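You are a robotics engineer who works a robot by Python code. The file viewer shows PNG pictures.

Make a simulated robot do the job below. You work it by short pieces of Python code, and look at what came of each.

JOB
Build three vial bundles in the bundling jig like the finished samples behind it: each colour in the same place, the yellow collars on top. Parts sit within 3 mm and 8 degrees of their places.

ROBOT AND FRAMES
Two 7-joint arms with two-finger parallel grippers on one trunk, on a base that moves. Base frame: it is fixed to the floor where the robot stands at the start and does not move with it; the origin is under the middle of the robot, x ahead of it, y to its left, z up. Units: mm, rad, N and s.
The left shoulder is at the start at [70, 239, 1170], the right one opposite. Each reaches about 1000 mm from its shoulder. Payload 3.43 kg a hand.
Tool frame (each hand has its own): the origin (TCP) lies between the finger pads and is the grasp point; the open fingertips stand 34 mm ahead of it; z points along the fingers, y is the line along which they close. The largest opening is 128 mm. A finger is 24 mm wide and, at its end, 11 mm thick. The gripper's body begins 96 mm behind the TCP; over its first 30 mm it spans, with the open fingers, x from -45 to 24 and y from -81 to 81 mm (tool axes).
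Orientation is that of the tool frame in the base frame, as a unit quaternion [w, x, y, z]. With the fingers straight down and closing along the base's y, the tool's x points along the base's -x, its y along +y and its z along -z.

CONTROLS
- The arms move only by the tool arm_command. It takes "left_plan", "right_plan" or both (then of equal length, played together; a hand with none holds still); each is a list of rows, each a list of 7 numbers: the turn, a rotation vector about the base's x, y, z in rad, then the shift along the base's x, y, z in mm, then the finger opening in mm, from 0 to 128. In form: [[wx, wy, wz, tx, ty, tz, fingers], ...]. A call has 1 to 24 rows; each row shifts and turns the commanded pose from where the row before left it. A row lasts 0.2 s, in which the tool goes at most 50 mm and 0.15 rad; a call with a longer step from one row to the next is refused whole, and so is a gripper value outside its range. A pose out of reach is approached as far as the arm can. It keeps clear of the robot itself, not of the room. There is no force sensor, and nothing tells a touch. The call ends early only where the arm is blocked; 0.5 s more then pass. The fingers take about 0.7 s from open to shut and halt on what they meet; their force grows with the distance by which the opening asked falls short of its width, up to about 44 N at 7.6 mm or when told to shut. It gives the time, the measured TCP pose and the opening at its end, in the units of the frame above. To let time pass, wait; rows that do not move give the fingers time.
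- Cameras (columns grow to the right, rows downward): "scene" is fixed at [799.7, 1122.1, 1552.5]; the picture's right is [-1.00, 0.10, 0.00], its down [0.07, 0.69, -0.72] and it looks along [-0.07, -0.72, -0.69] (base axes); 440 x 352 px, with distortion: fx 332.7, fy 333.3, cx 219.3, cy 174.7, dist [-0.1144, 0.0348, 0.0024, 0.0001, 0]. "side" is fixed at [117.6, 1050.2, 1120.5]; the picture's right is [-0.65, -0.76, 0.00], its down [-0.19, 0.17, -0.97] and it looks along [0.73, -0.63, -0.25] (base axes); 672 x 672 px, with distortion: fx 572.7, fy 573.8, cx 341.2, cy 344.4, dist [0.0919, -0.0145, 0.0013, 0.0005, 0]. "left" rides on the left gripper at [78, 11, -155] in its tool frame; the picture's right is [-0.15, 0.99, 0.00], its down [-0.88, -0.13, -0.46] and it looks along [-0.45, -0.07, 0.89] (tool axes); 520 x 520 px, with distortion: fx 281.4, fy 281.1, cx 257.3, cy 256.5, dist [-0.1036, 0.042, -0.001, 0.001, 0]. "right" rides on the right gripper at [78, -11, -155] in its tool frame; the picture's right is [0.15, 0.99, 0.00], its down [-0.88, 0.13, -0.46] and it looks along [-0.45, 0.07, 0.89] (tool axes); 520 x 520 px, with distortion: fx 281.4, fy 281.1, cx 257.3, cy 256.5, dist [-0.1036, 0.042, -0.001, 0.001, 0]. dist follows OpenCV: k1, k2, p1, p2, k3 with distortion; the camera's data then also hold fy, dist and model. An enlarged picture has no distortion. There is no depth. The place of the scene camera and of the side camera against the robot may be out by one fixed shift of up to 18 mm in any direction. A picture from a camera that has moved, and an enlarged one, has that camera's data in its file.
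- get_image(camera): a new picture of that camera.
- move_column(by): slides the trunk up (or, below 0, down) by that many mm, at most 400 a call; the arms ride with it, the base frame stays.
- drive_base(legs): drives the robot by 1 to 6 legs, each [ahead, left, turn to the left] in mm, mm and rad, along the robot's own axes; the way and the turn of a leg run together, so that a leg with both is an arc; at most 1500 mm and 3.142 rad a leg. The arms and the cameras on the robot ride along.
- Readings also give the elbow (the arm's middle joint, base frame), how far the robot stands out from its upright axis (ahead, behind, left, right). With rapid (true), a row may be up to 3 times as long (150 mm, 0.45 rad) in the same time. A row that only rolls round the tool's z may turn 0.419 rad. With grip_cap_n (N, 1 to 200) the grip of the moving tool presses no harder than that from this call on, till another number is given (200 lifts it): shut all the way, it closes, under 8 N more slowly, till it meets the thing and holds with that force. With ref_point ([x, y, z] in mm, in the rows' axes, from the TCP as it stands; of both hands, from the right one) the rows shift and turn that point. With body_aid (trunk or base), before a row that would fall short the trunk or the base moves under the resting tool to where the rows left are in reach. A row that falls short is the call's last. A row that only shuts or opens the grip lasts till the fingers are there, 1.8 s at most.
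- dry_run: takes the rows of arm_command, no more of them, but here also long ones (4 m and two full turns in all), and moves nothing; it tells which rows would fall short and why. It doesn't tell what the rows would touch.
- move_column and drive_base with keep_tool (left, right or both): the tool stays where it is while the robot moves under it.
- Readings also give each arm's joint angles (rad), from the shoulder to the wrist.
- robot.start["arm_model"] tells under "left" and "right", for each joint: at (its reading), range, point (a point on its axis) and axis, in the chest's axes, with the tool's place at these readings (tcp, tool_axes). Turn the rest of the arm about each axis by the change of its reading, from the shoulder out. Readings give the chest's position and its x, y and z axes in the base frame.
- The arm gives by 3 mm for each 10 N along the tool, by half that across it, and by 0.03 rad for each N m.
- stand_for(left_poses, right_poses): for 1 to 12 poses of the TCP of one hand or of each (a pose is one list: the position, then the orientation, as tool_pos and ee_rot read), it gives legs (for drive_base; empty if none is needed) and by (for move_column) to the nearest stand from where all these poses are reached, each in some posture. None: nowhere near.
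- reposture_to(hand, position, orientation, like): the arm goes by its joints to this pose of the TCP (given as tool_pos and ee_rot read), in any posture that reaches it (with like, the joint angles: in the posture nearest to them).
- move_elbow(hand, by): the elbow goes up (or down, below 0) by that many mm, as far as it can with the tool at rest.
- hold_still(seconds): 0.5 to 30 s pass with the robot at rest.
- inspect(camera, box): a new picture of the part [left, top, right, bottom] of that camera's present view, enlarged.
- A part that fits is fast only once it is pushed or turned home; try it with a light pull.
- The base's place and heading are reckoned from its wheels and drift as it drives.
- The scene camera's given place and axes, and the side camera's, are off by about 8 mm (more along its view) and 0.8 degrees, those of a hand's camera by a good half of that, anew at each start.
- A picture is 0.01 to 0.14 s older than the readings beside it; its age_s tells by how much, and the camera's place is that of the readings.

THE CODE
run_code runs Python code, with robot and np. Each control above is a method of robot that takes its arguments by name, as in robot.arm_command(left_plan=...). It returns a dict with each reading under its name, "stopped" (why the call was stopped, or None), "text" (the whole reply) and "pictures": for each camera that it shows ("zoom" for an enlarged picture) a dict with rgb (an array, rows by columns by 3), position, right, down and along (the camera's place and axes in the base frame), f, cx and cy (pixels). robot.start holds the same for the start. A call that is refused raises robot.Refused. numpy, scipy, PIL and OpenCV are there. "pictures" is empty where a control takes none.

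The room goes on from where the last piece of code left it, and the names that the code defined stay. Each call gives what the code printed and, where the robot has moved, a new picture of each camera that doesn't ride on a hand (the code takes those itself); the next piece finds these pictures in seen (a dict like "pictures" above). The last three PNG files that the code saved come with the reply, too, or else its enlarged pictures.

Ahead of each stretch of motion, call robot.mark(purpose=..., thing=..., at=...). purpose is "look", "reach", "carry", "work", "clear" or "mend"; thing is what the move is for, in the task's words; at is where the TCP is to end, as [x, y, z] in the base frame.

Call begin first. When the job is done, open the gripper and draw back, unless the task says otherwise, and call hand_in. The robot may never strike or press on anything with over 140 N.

Request:
begin()

```text
The code runs in /workdir/runs/start0.
time: 0.0
left_tool_pos: [539.9, 476.0, 1071.1]
left_ee_rot: [-0.001, 0.0, 1.0, -0.002]
left_gripper_width: 127.8
left_joint angles: [1.454, 1.162, -1.021, 1.775, 1.614, -2.011, 0.611]
left_elbow: [265.9, 619.9, 1161.6]
right_tool_pos: [701.0, -106.4, 1044.9]
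right_ee_rot: [-0.001, 0.0, 1.0, -0.001]
right_gripper_width: 127.7
right_joint angles: [1.63, 0.351, -1.346, 1.304, -1.585, 1.819, -2.183]
right_elbow: [482.7, -358.2, 1197.9]
trunk travel left (down, up): [-650.0, 290.0]
robot x, y, heading: [2.0, -8.9, -0.002]
stands out: [756.0, 299.0, 704.0, 437.0]
chest position: [4.7, 1.8, 1169.3]
chest axes: [[1.0, 0.0, -0.0043], [0.0, 1.0, -0.0014], [0.0043, 0.0014, 1.0]]
at 0 s; pictures: scene, side
```

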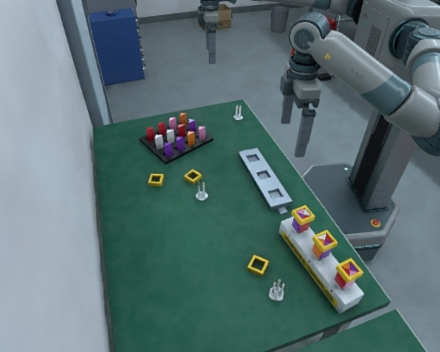

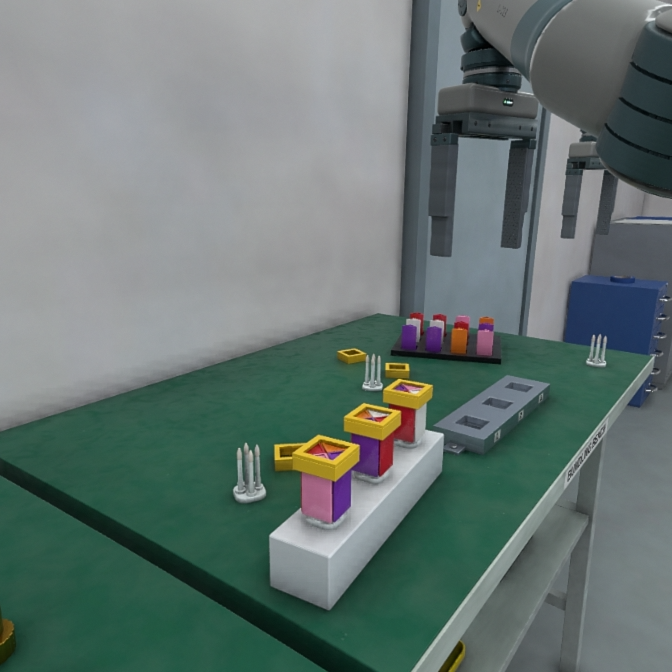

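```python
from PIL import Image
import cv2, json
print(robot.start.keys())
def save(p,name,scale=1):
    im=Image.fromarray(np.asarray(p['rgb']).astype(np.uint8))
    if scale!=1: im=im.resize((int(im.width*scale),int(im.height*scale)),Image.LANCZOS)
    im.save(name)
L=robot.get_image(camera='left'); R=robot.get_image(camera='right')
print(L['text']); print({k:v for k,v in L['pictures']['left'].items() if k!='rgb'})
save(L['pictures']['left'],'l0.png',2); save(R['pictures']['right'],'r0.png',2)
print(json.dumps(robot.start['arm_model']))
```

```text
dict_keys(['stopped', 'text', 'time', 'left_tool_pos', 'left_ee_rot', 'left_gripper_width', 'left_joint angles', 'left_elbow', 'right_tool_pos', 'right_ee_rot', 'right_gripper_width', 'right_joint angles', 'right_elbow', 'trunk travel left (down, up)', 'robot x, y, heading', 'stands out', 'chest position', 'chest axes', 'pictures', 'arm_model'])
taken
{'position': array([ 462.5,  486.4, 1225.8]), 'right': array([ 1.459e-01,  9.893e-01, -4.000e-04]), 'down': array([ 0.881 , -0.1297,  0.4549]), 'along': array([ 0.45  , -0.0667, -0.8905]), 'f': 281.4, 'cx': 257.3, 'cy': 256.5, 'fy': 281.1, 'dist': array([-0.1036,  0.042 , -0.001 ,  0.001 ,  0.    ]), 'model': 'radial', 'age_s': 0.078}
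{"left": {"at": [1.45351, 1.16256, -1.02049, 1.77587, 1.61443, -2.01097, 0.61034], "range": [[-1.15192, 2.96706], [-0.40143, 2.56563], [-2.56563, 2.56563], [0.03491, 2.51327], [-2.86234, 2.86234], [-2.00713, 2.00713], [-3.00197, 3.00197]], "point": [[64.9, 161.6, 0.9], [64.9, 237.8, 1.0], [115.7, 355.7, -4.6], [261.3, 619.9, -3.6], [359.0, 591.1, 44.3], [528.0, 472.4, 142.9], [528.4, 472.5, 87.9]], "axis": [[0.0, -1.0, -0.0014], [0.1127, -0.0014, 0.9936], [-0.3945, -0.9179, 0.0435], [0.3808, -0.2063, -0.9014], [-0.7384, 0.5189, -0.4307], [-0.5726, -0.8198, -0.0058], [-0.0075, -0.0019, 1.0]], "slides": [false, false, false, false, false, false, false], "tcp": [529.7, 472.8, -93.1], "tool_axes": [[-1.0, -0.0005, -0.0075], [-0.0006, 1.0, 0.0019], [0.0075, 0.0019, -1.0]]}, "right": {"at": [1.62961, 0.35081, -1.346, 1.30394, -1.58424, 1.81951, -2.18358], "range": [[-1.15192, 2.96706], [-0.40143, 2.56563], [-2.56563, 2.56563], [0.03491, 2.51327], [-2.86234, 2.86234], [-2.00713, 2.00713], [-3.00197, 3.00197]], "point": [[65.0, -164.9, 0.4], [65.0, -241.1, 0.3], [185.4, -285.3, 7.9], [476.9, -358.5, 33.5], [563.6, -291.9, 60.3], [690.8, -110.6, 117.9], [691.3, -110.5, 62.9]], "axis": [[0.0, -1.0, -0.0014], [0.0631, 0.0014, -0.998], [0.9372, -0.3437, 0.0587], [-0.1379, -0.2107, 0.9678], [0.5561, 0.7921, 0.2517], [-0.8177, 0.5757, -0.0052], [0.0075, 0.0017, -1.0]], "slides": [false, false, false, false, false, false, false], "tcp": [692.6, -110.2, -118.1], "tool_axes": [[-1.0, 0.0005, -0.0075], [0.0005, 1.0, 0.0017], [0.0075, 0.0017, -1.0]]}}
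at 0 s; pictures: l0.png, r0.png
```

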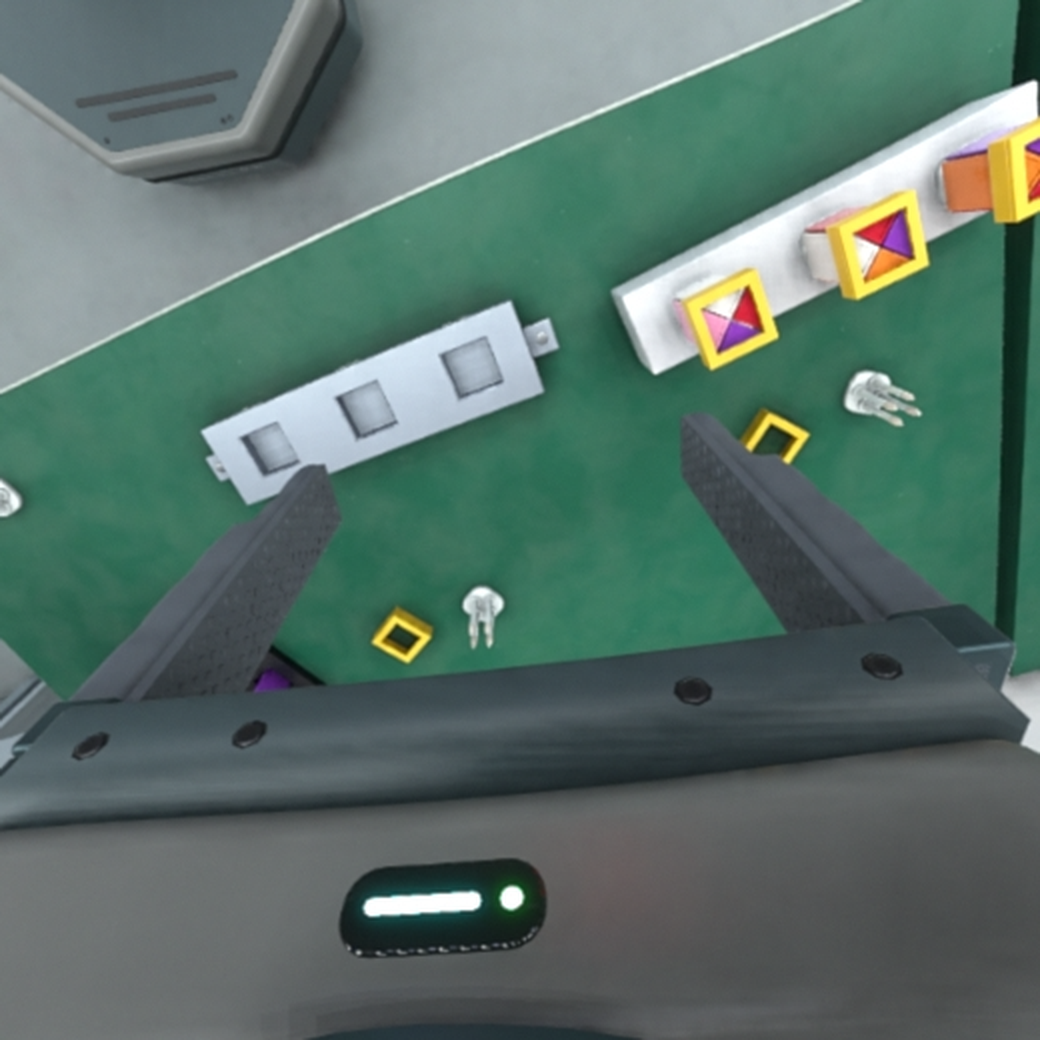

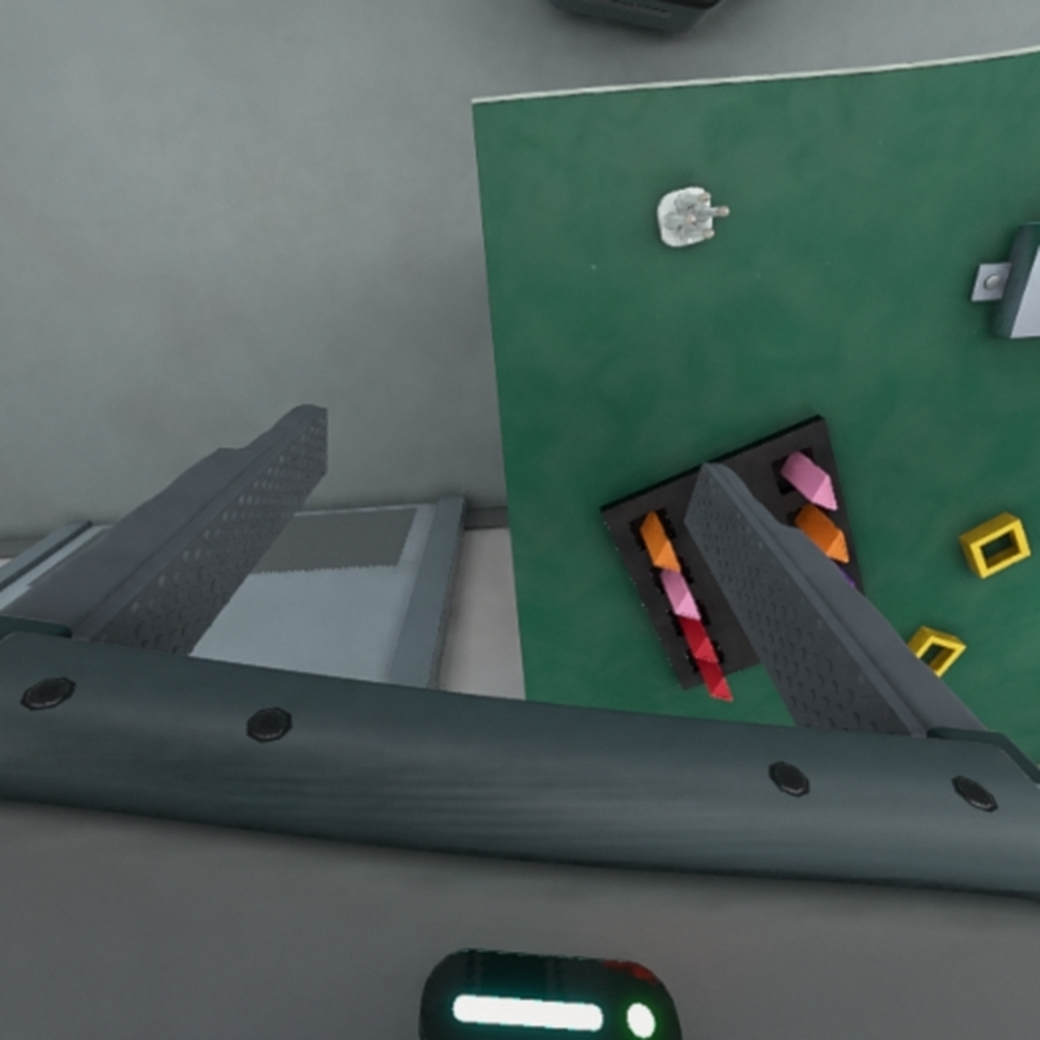

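```python
def zoom(cam,box,name,scale=1):
    r=robot.inspect(camera=cam,box=box); p=r['pictures']['zoom']; save(p,name,scale); return p
z1=zoom('side',[260,360,460,560],'z1.png')
print(z1['rgb'].shape,{k:v for k,v in z1.items() if k!='rgb'})
z2=zoom('side',[380,280,510,410],'z2.png')
z3=zoom('side',[215,420,315,520],'z3.png')
```

```text
(672, 672, 3) {'position': array([ 117.6, 1050.2, 1120.5]), 'right': array([-0.6504, -0.7596,  0.    ]), 'down': array([-0.1932,  0.1655, -0.9671]), 'along': array([ 0.7346, -0.629 , -0.2544]), 'f': 1930.7, 'cx': 273.3, 'cy': -47.9, 'age_s': 0.086}
at 0 s; pictures: z1.png, z2.png, z3.png
```

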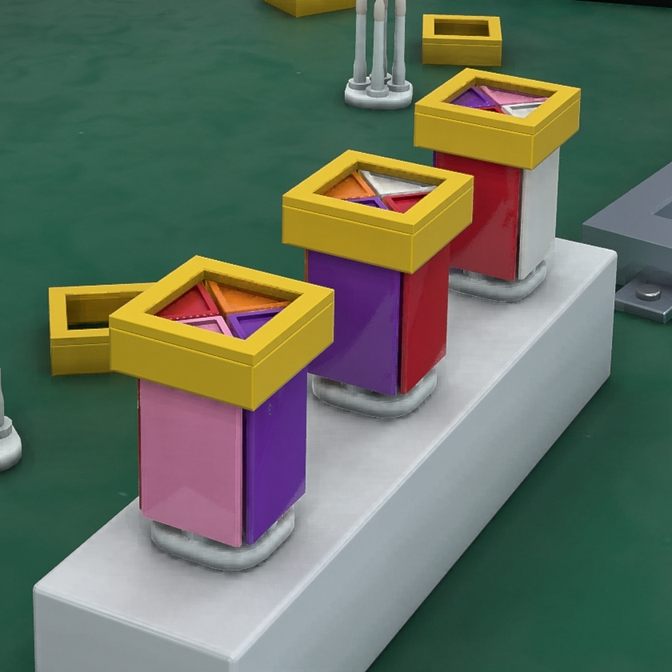

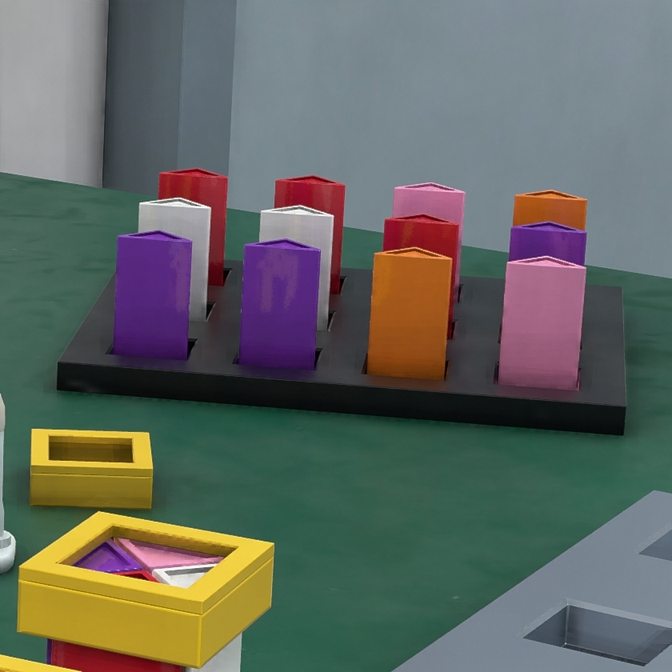

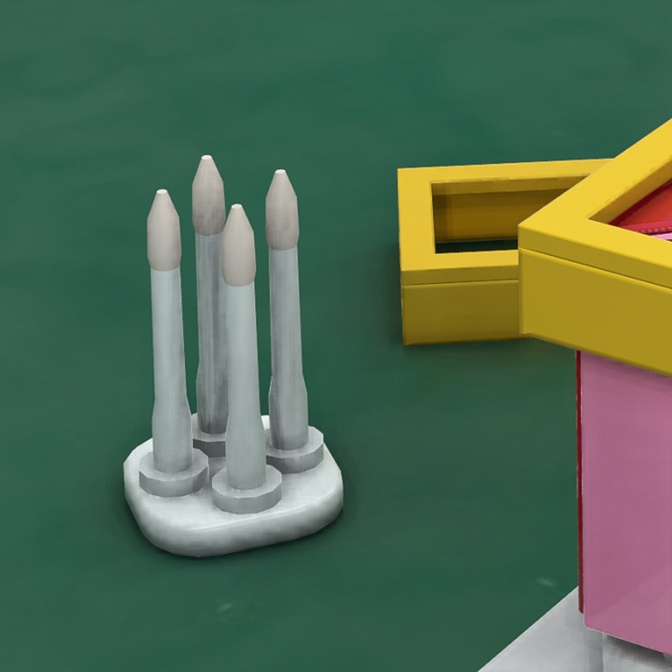

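```python
z4=zoom('side',[425,350,560,485],'z4.png')
z5=zoom('left',[300,40,520,260],'z5.png',2)
z6=zoom('left',[95,110,295,310],'z6.png',2)
```

```text
at 0 s; pictures: z4.png, z5.png, z6.png
```

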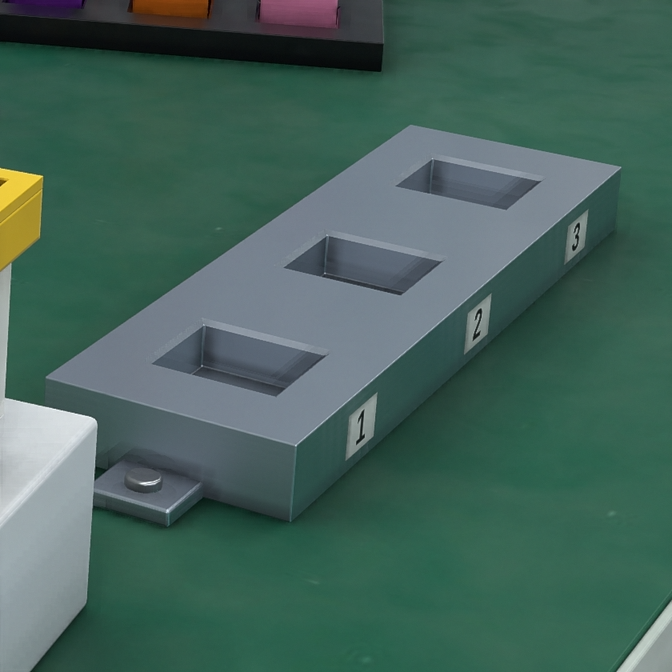

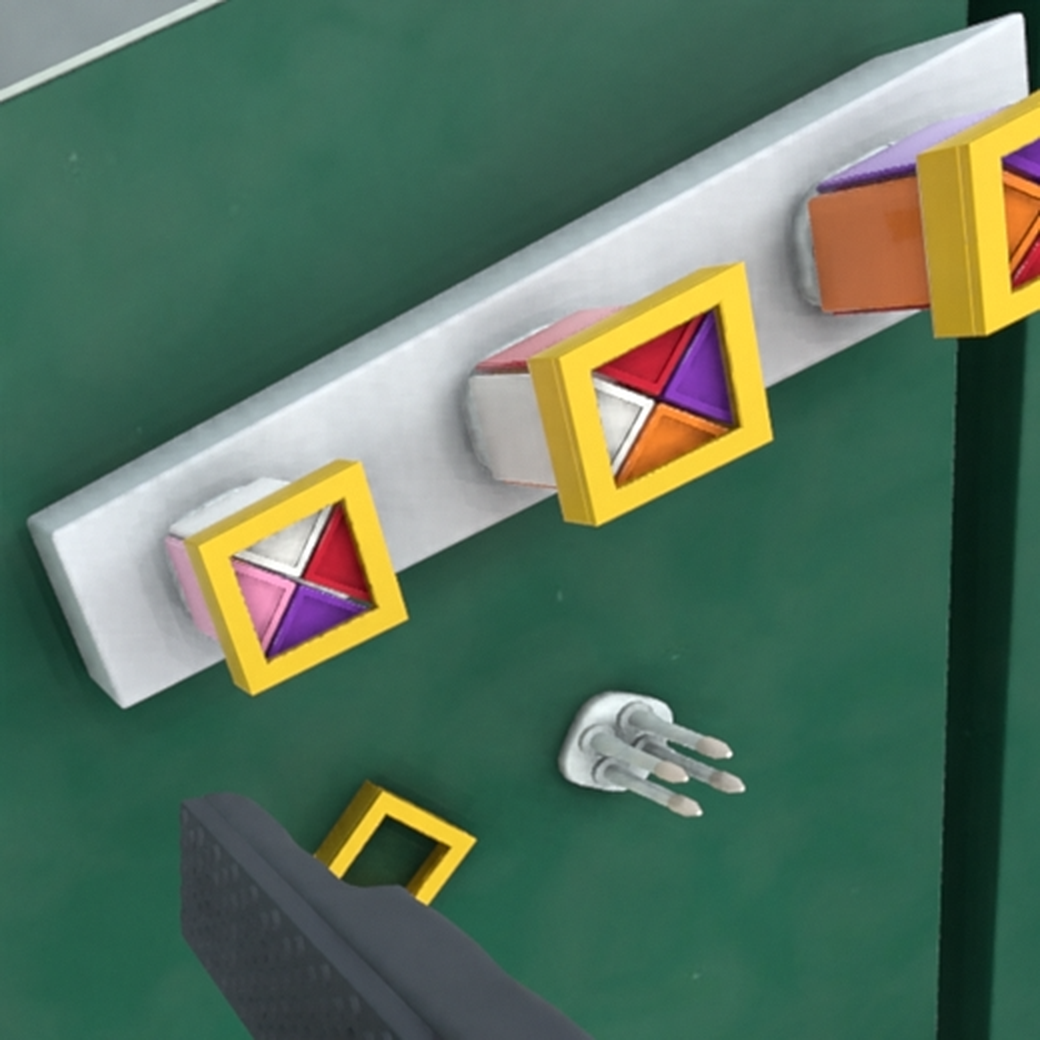

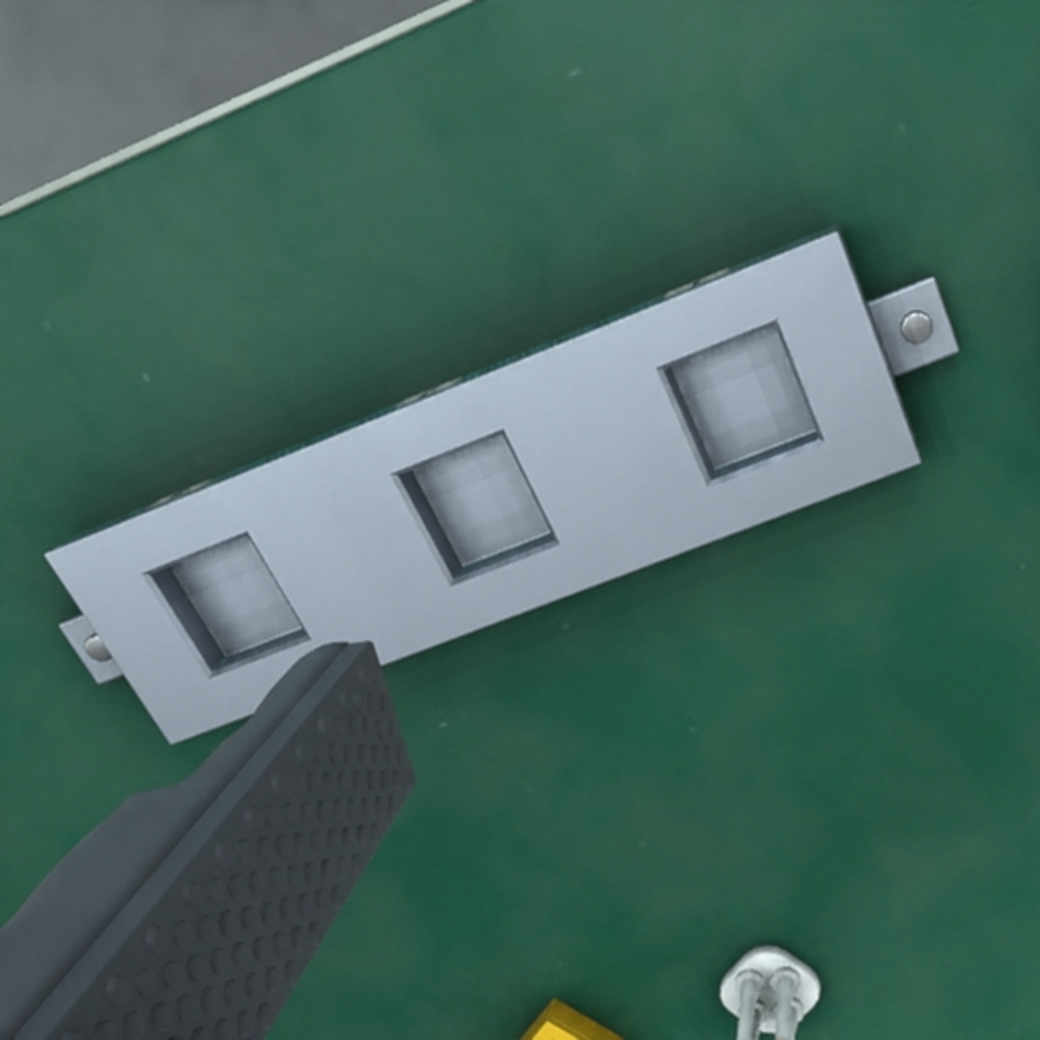

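```python
z7=zoom('scene',[130,95,230,175],'z7.png',2)
z8=zoom('scene',[235,195,385,315],'z8.png',2)
z9=zoom('right',[300,70,390,160],'z9.png',2)
```

```text
at 0 s; pictures: z7.png, z8.png, z9.png
```

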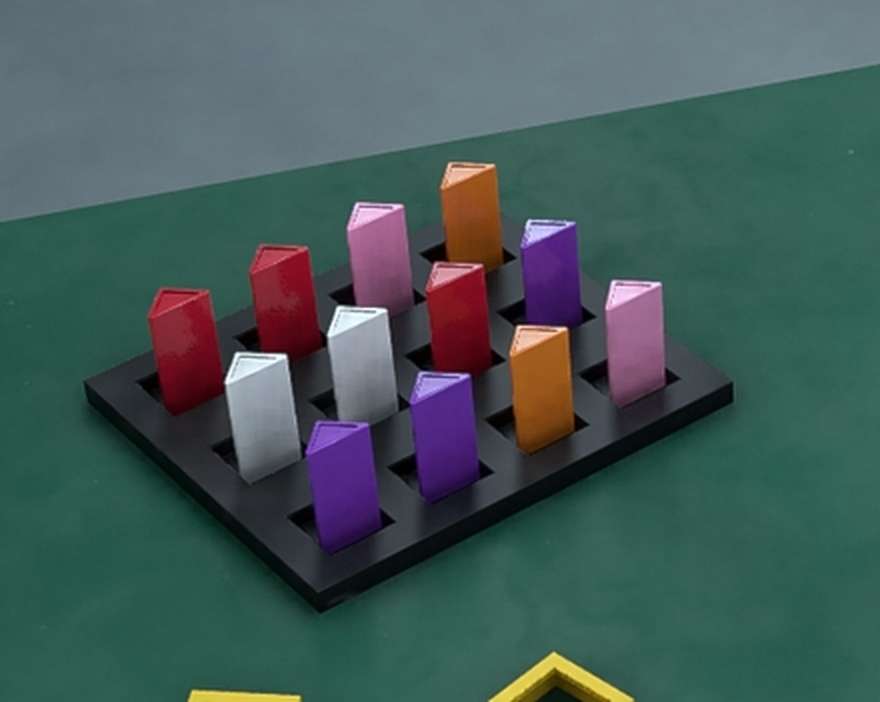

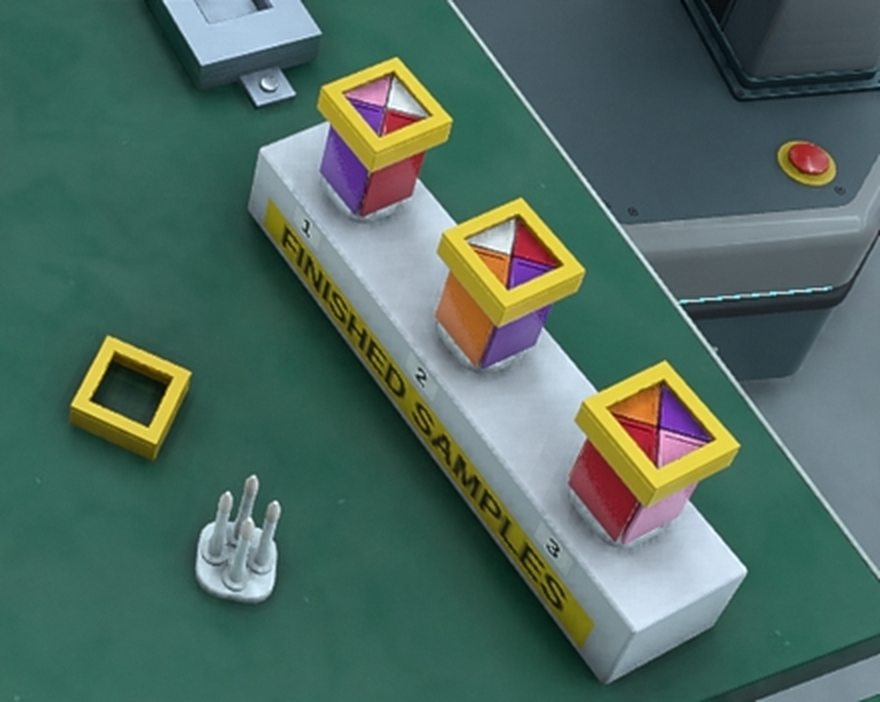

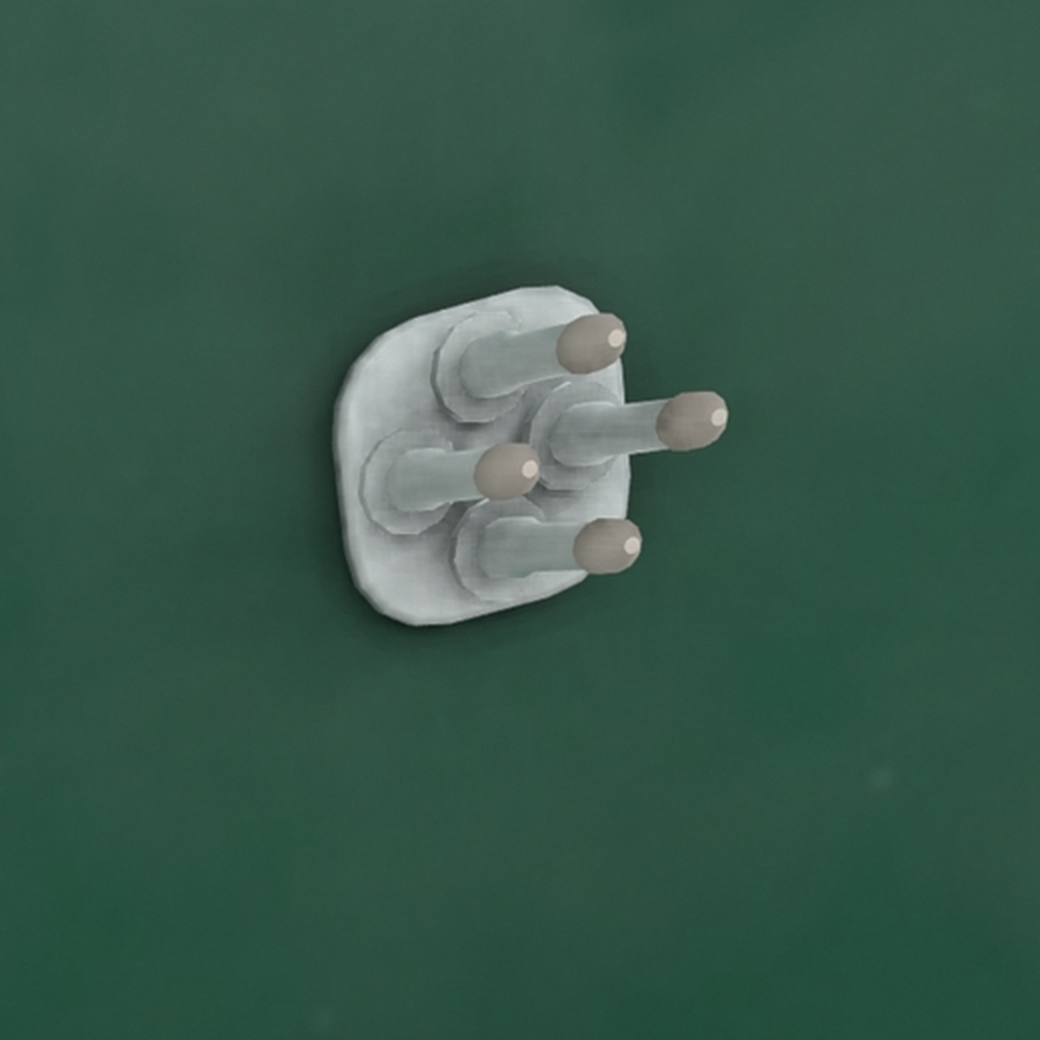

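```python
import time
z10=zoom('scene',[225,140,315,222],'z10.png',2)
z11=zoom('scene',[140,155,220,215],'z11.png',2)
z12=zoom('side',[325,325,425,400],'z12.png',1.5)
```

```text
at 0 s; pictures: z10.png, z11.png, z12.png
```

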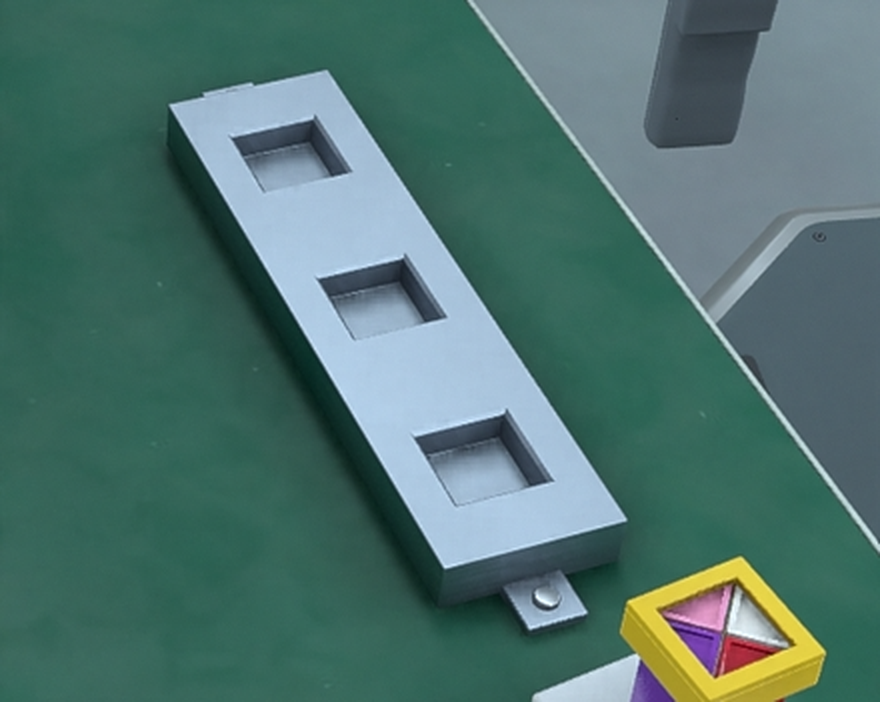

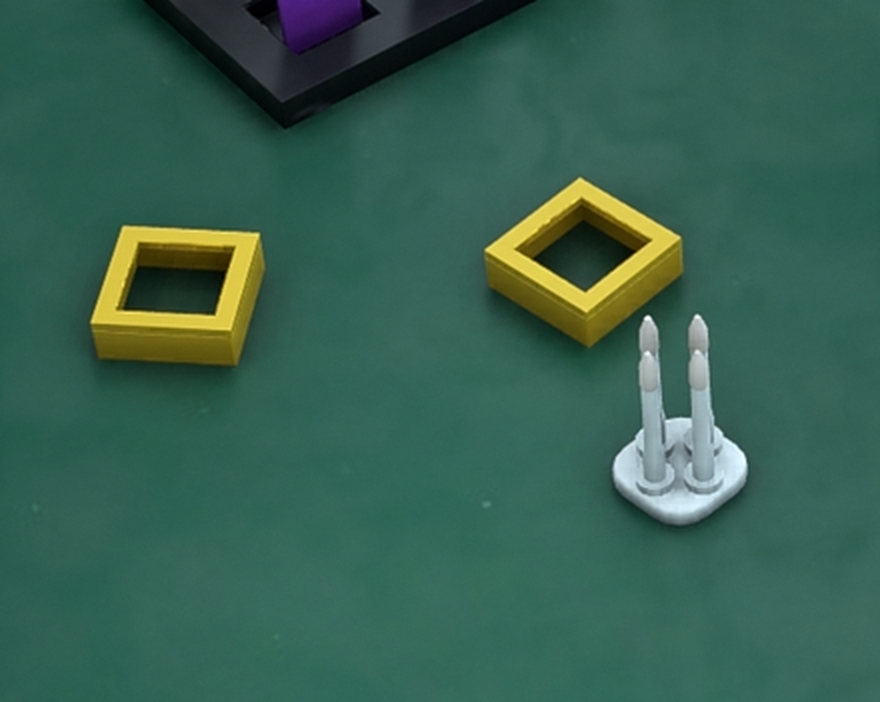

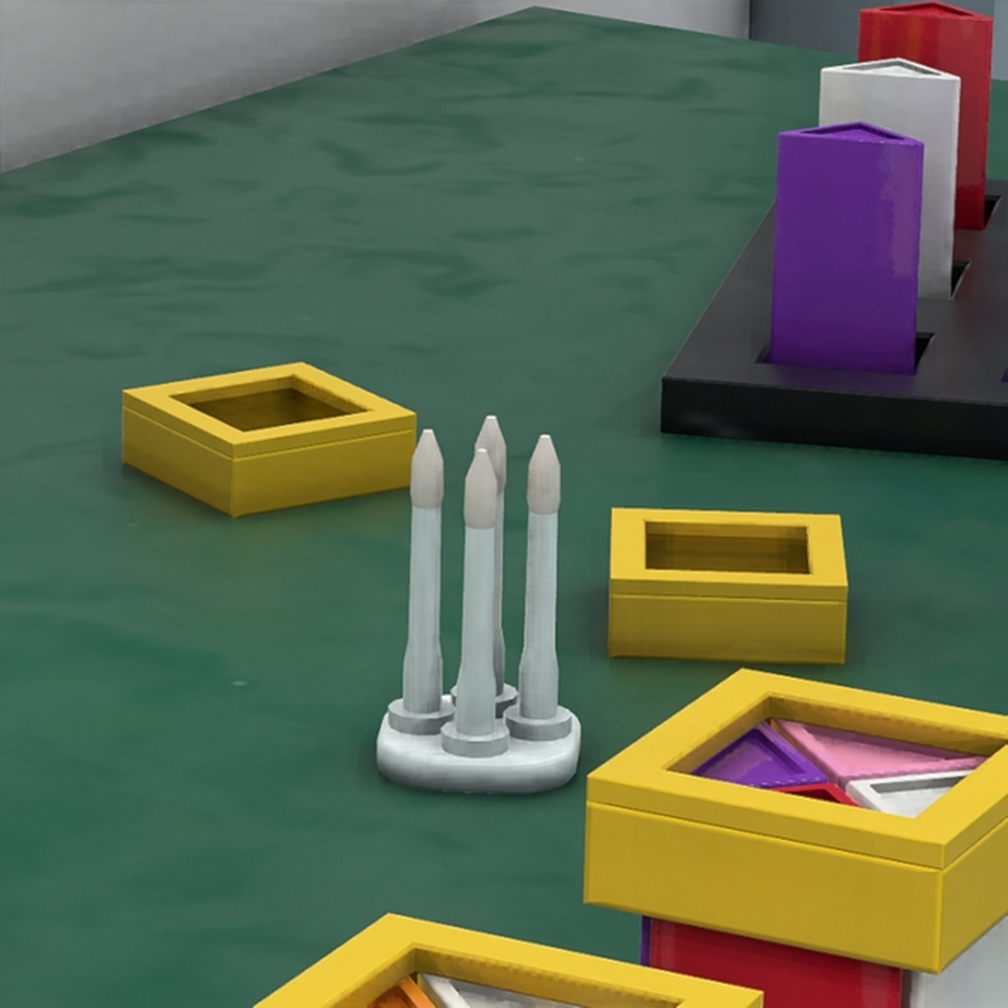

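```python
from scipy.spatial.transform import Rotation as Rot
from scipy.optimize import least_squares
np.set_printoptions(precision=2,suppress=True,linewidth=160)
def Rc(p): return np.stack([p['right'],p['down'],p['along']],1).astype(float)
def nrm(p,u,v,s=1):
    u=(u+0.5)/s-0.5; v=(v+0.5)/s-0.5
    x=(u-p['cx'])/p['f']; y=(v-p['cy'])/p.get('fy',p['f'])
    if p.get('dist') is not None and np.any(p['dist']):
        K=np.array([[p['f'],0,p['cx']],[0,p['fy'],p['cy']],[0,0,1]])
        x,y=cv2.undistortPointsIter(np.array([[[u,v]]],float),K,np.array(p['dist'],float),None,None,(3,50,1e-9))[0,0]
    return np.array([x,y,1.])
def ray(p,u,v,s=1):
    d=Rc(p)@nrm(p,u,v,s); return np.array(p['position'],float),d/np.linalg.norm(d)
def tri(rs):
    A=np.zeros((3,3));b=np.zeros(3)
    for o,d in rs:
        M=np.eye(3)-np.outer(d,d);A+=M;b+=M@o
    X=np.linalg.solve(A,b)
    return X,[round(float(np.linalg.norm(np.cross(X-o,d))),1) for o,d in rs]
def onz(r,z):
    o,d=r; return o+d*(z-o[2])/d[2]
J={'pp':[(z4,46,378,1),(z6,920,462,2),(z10,444,569,2)],'mp':[(z4,296,445,1),(z6,838,231,2),(z10,627,520,2)],
   'mm':[(z4,621,167,1),(z6,45,553,2),(z10,328,70,2)],'pm':[(z4,411,125,1),(z6,171,744,2),(z10,168,104,2)]}
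for k,v in J.items(): print(k,tri([ray(*a) for a in v]))
print('jig bottom',tri([ray(z4,291,521),ray(z10,619,561,2)]))
print('tray',tri([ray(z2,57,364),ray(z7,319,594,2)]),tri([ray(z2,626,406),ray(z7,733,383,2)]))
print('vial top',tri([ray(z2,505,262),ray(z7,612,301,2)]),tri([ray(z2,585,265),ray(z7,662,283,2)]))
print('collar',tri([ray(z12,610,580,1.5),ray(z11,585,310,2)]),tri([ray(z12,847,587,1.5),ray(z11,683,237,2)]))
print('pin',tri([ray(z12,482,451,1.5),ray(z11,698,352,2)]),tri([ray(z12,429,431,1.5),ray(z11,648,353,2)]))
```

```text
pp (array([581.15, 492.21, 813.18]), [6.9, 7.4, 8.1])
mp (array([512.28, 477.09, 814.05]), [5.8, 6.6, 8.1])
mm (array([571.17, 220.9 , 815.41]), [7.2, 9.1, 9.4])
pm (array([640.65, 234.64, 814.39]), [8.4, 9.5, 9.3])
jig bottom (array([516.09, 477.18, 793.35]), [6.3, 6.3])
tray (array([898.17, 259.41, 811.05]), [8.2, 8.2]) (array([724.77, 136.51, 808.69]), [8.5, 8.5])
vial top (array([775.74, 142.84, 856.84]), [6.2, 6.2]) (array([753.11, 126.9 , 855.62]), [8.5, 8.5])
collar (array([808.91, 361.67, 812.55]), [7.2, 7.2]) (array([778.59, 333.45, 812.55]), [7.3, 7.3])
pin (array([778.28, 422.92, 854.22]), [7.3, 7.3]) (array([791.8 , 422.23, 854.55]), [7.4, 7.4])
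at 0 s; pictures: none, as the robot has not moved
```

```python
z13=zoom('left',[170,270,270,370],'z13.png',2)
z14=zoom('right',[290,190,520,420],'z14.png',2)
z15=zoom('right',[430,90,520,180],'z15.png',2)
```

```text
at 0 s; pictures: z13.png, z14.png, z15.png
```

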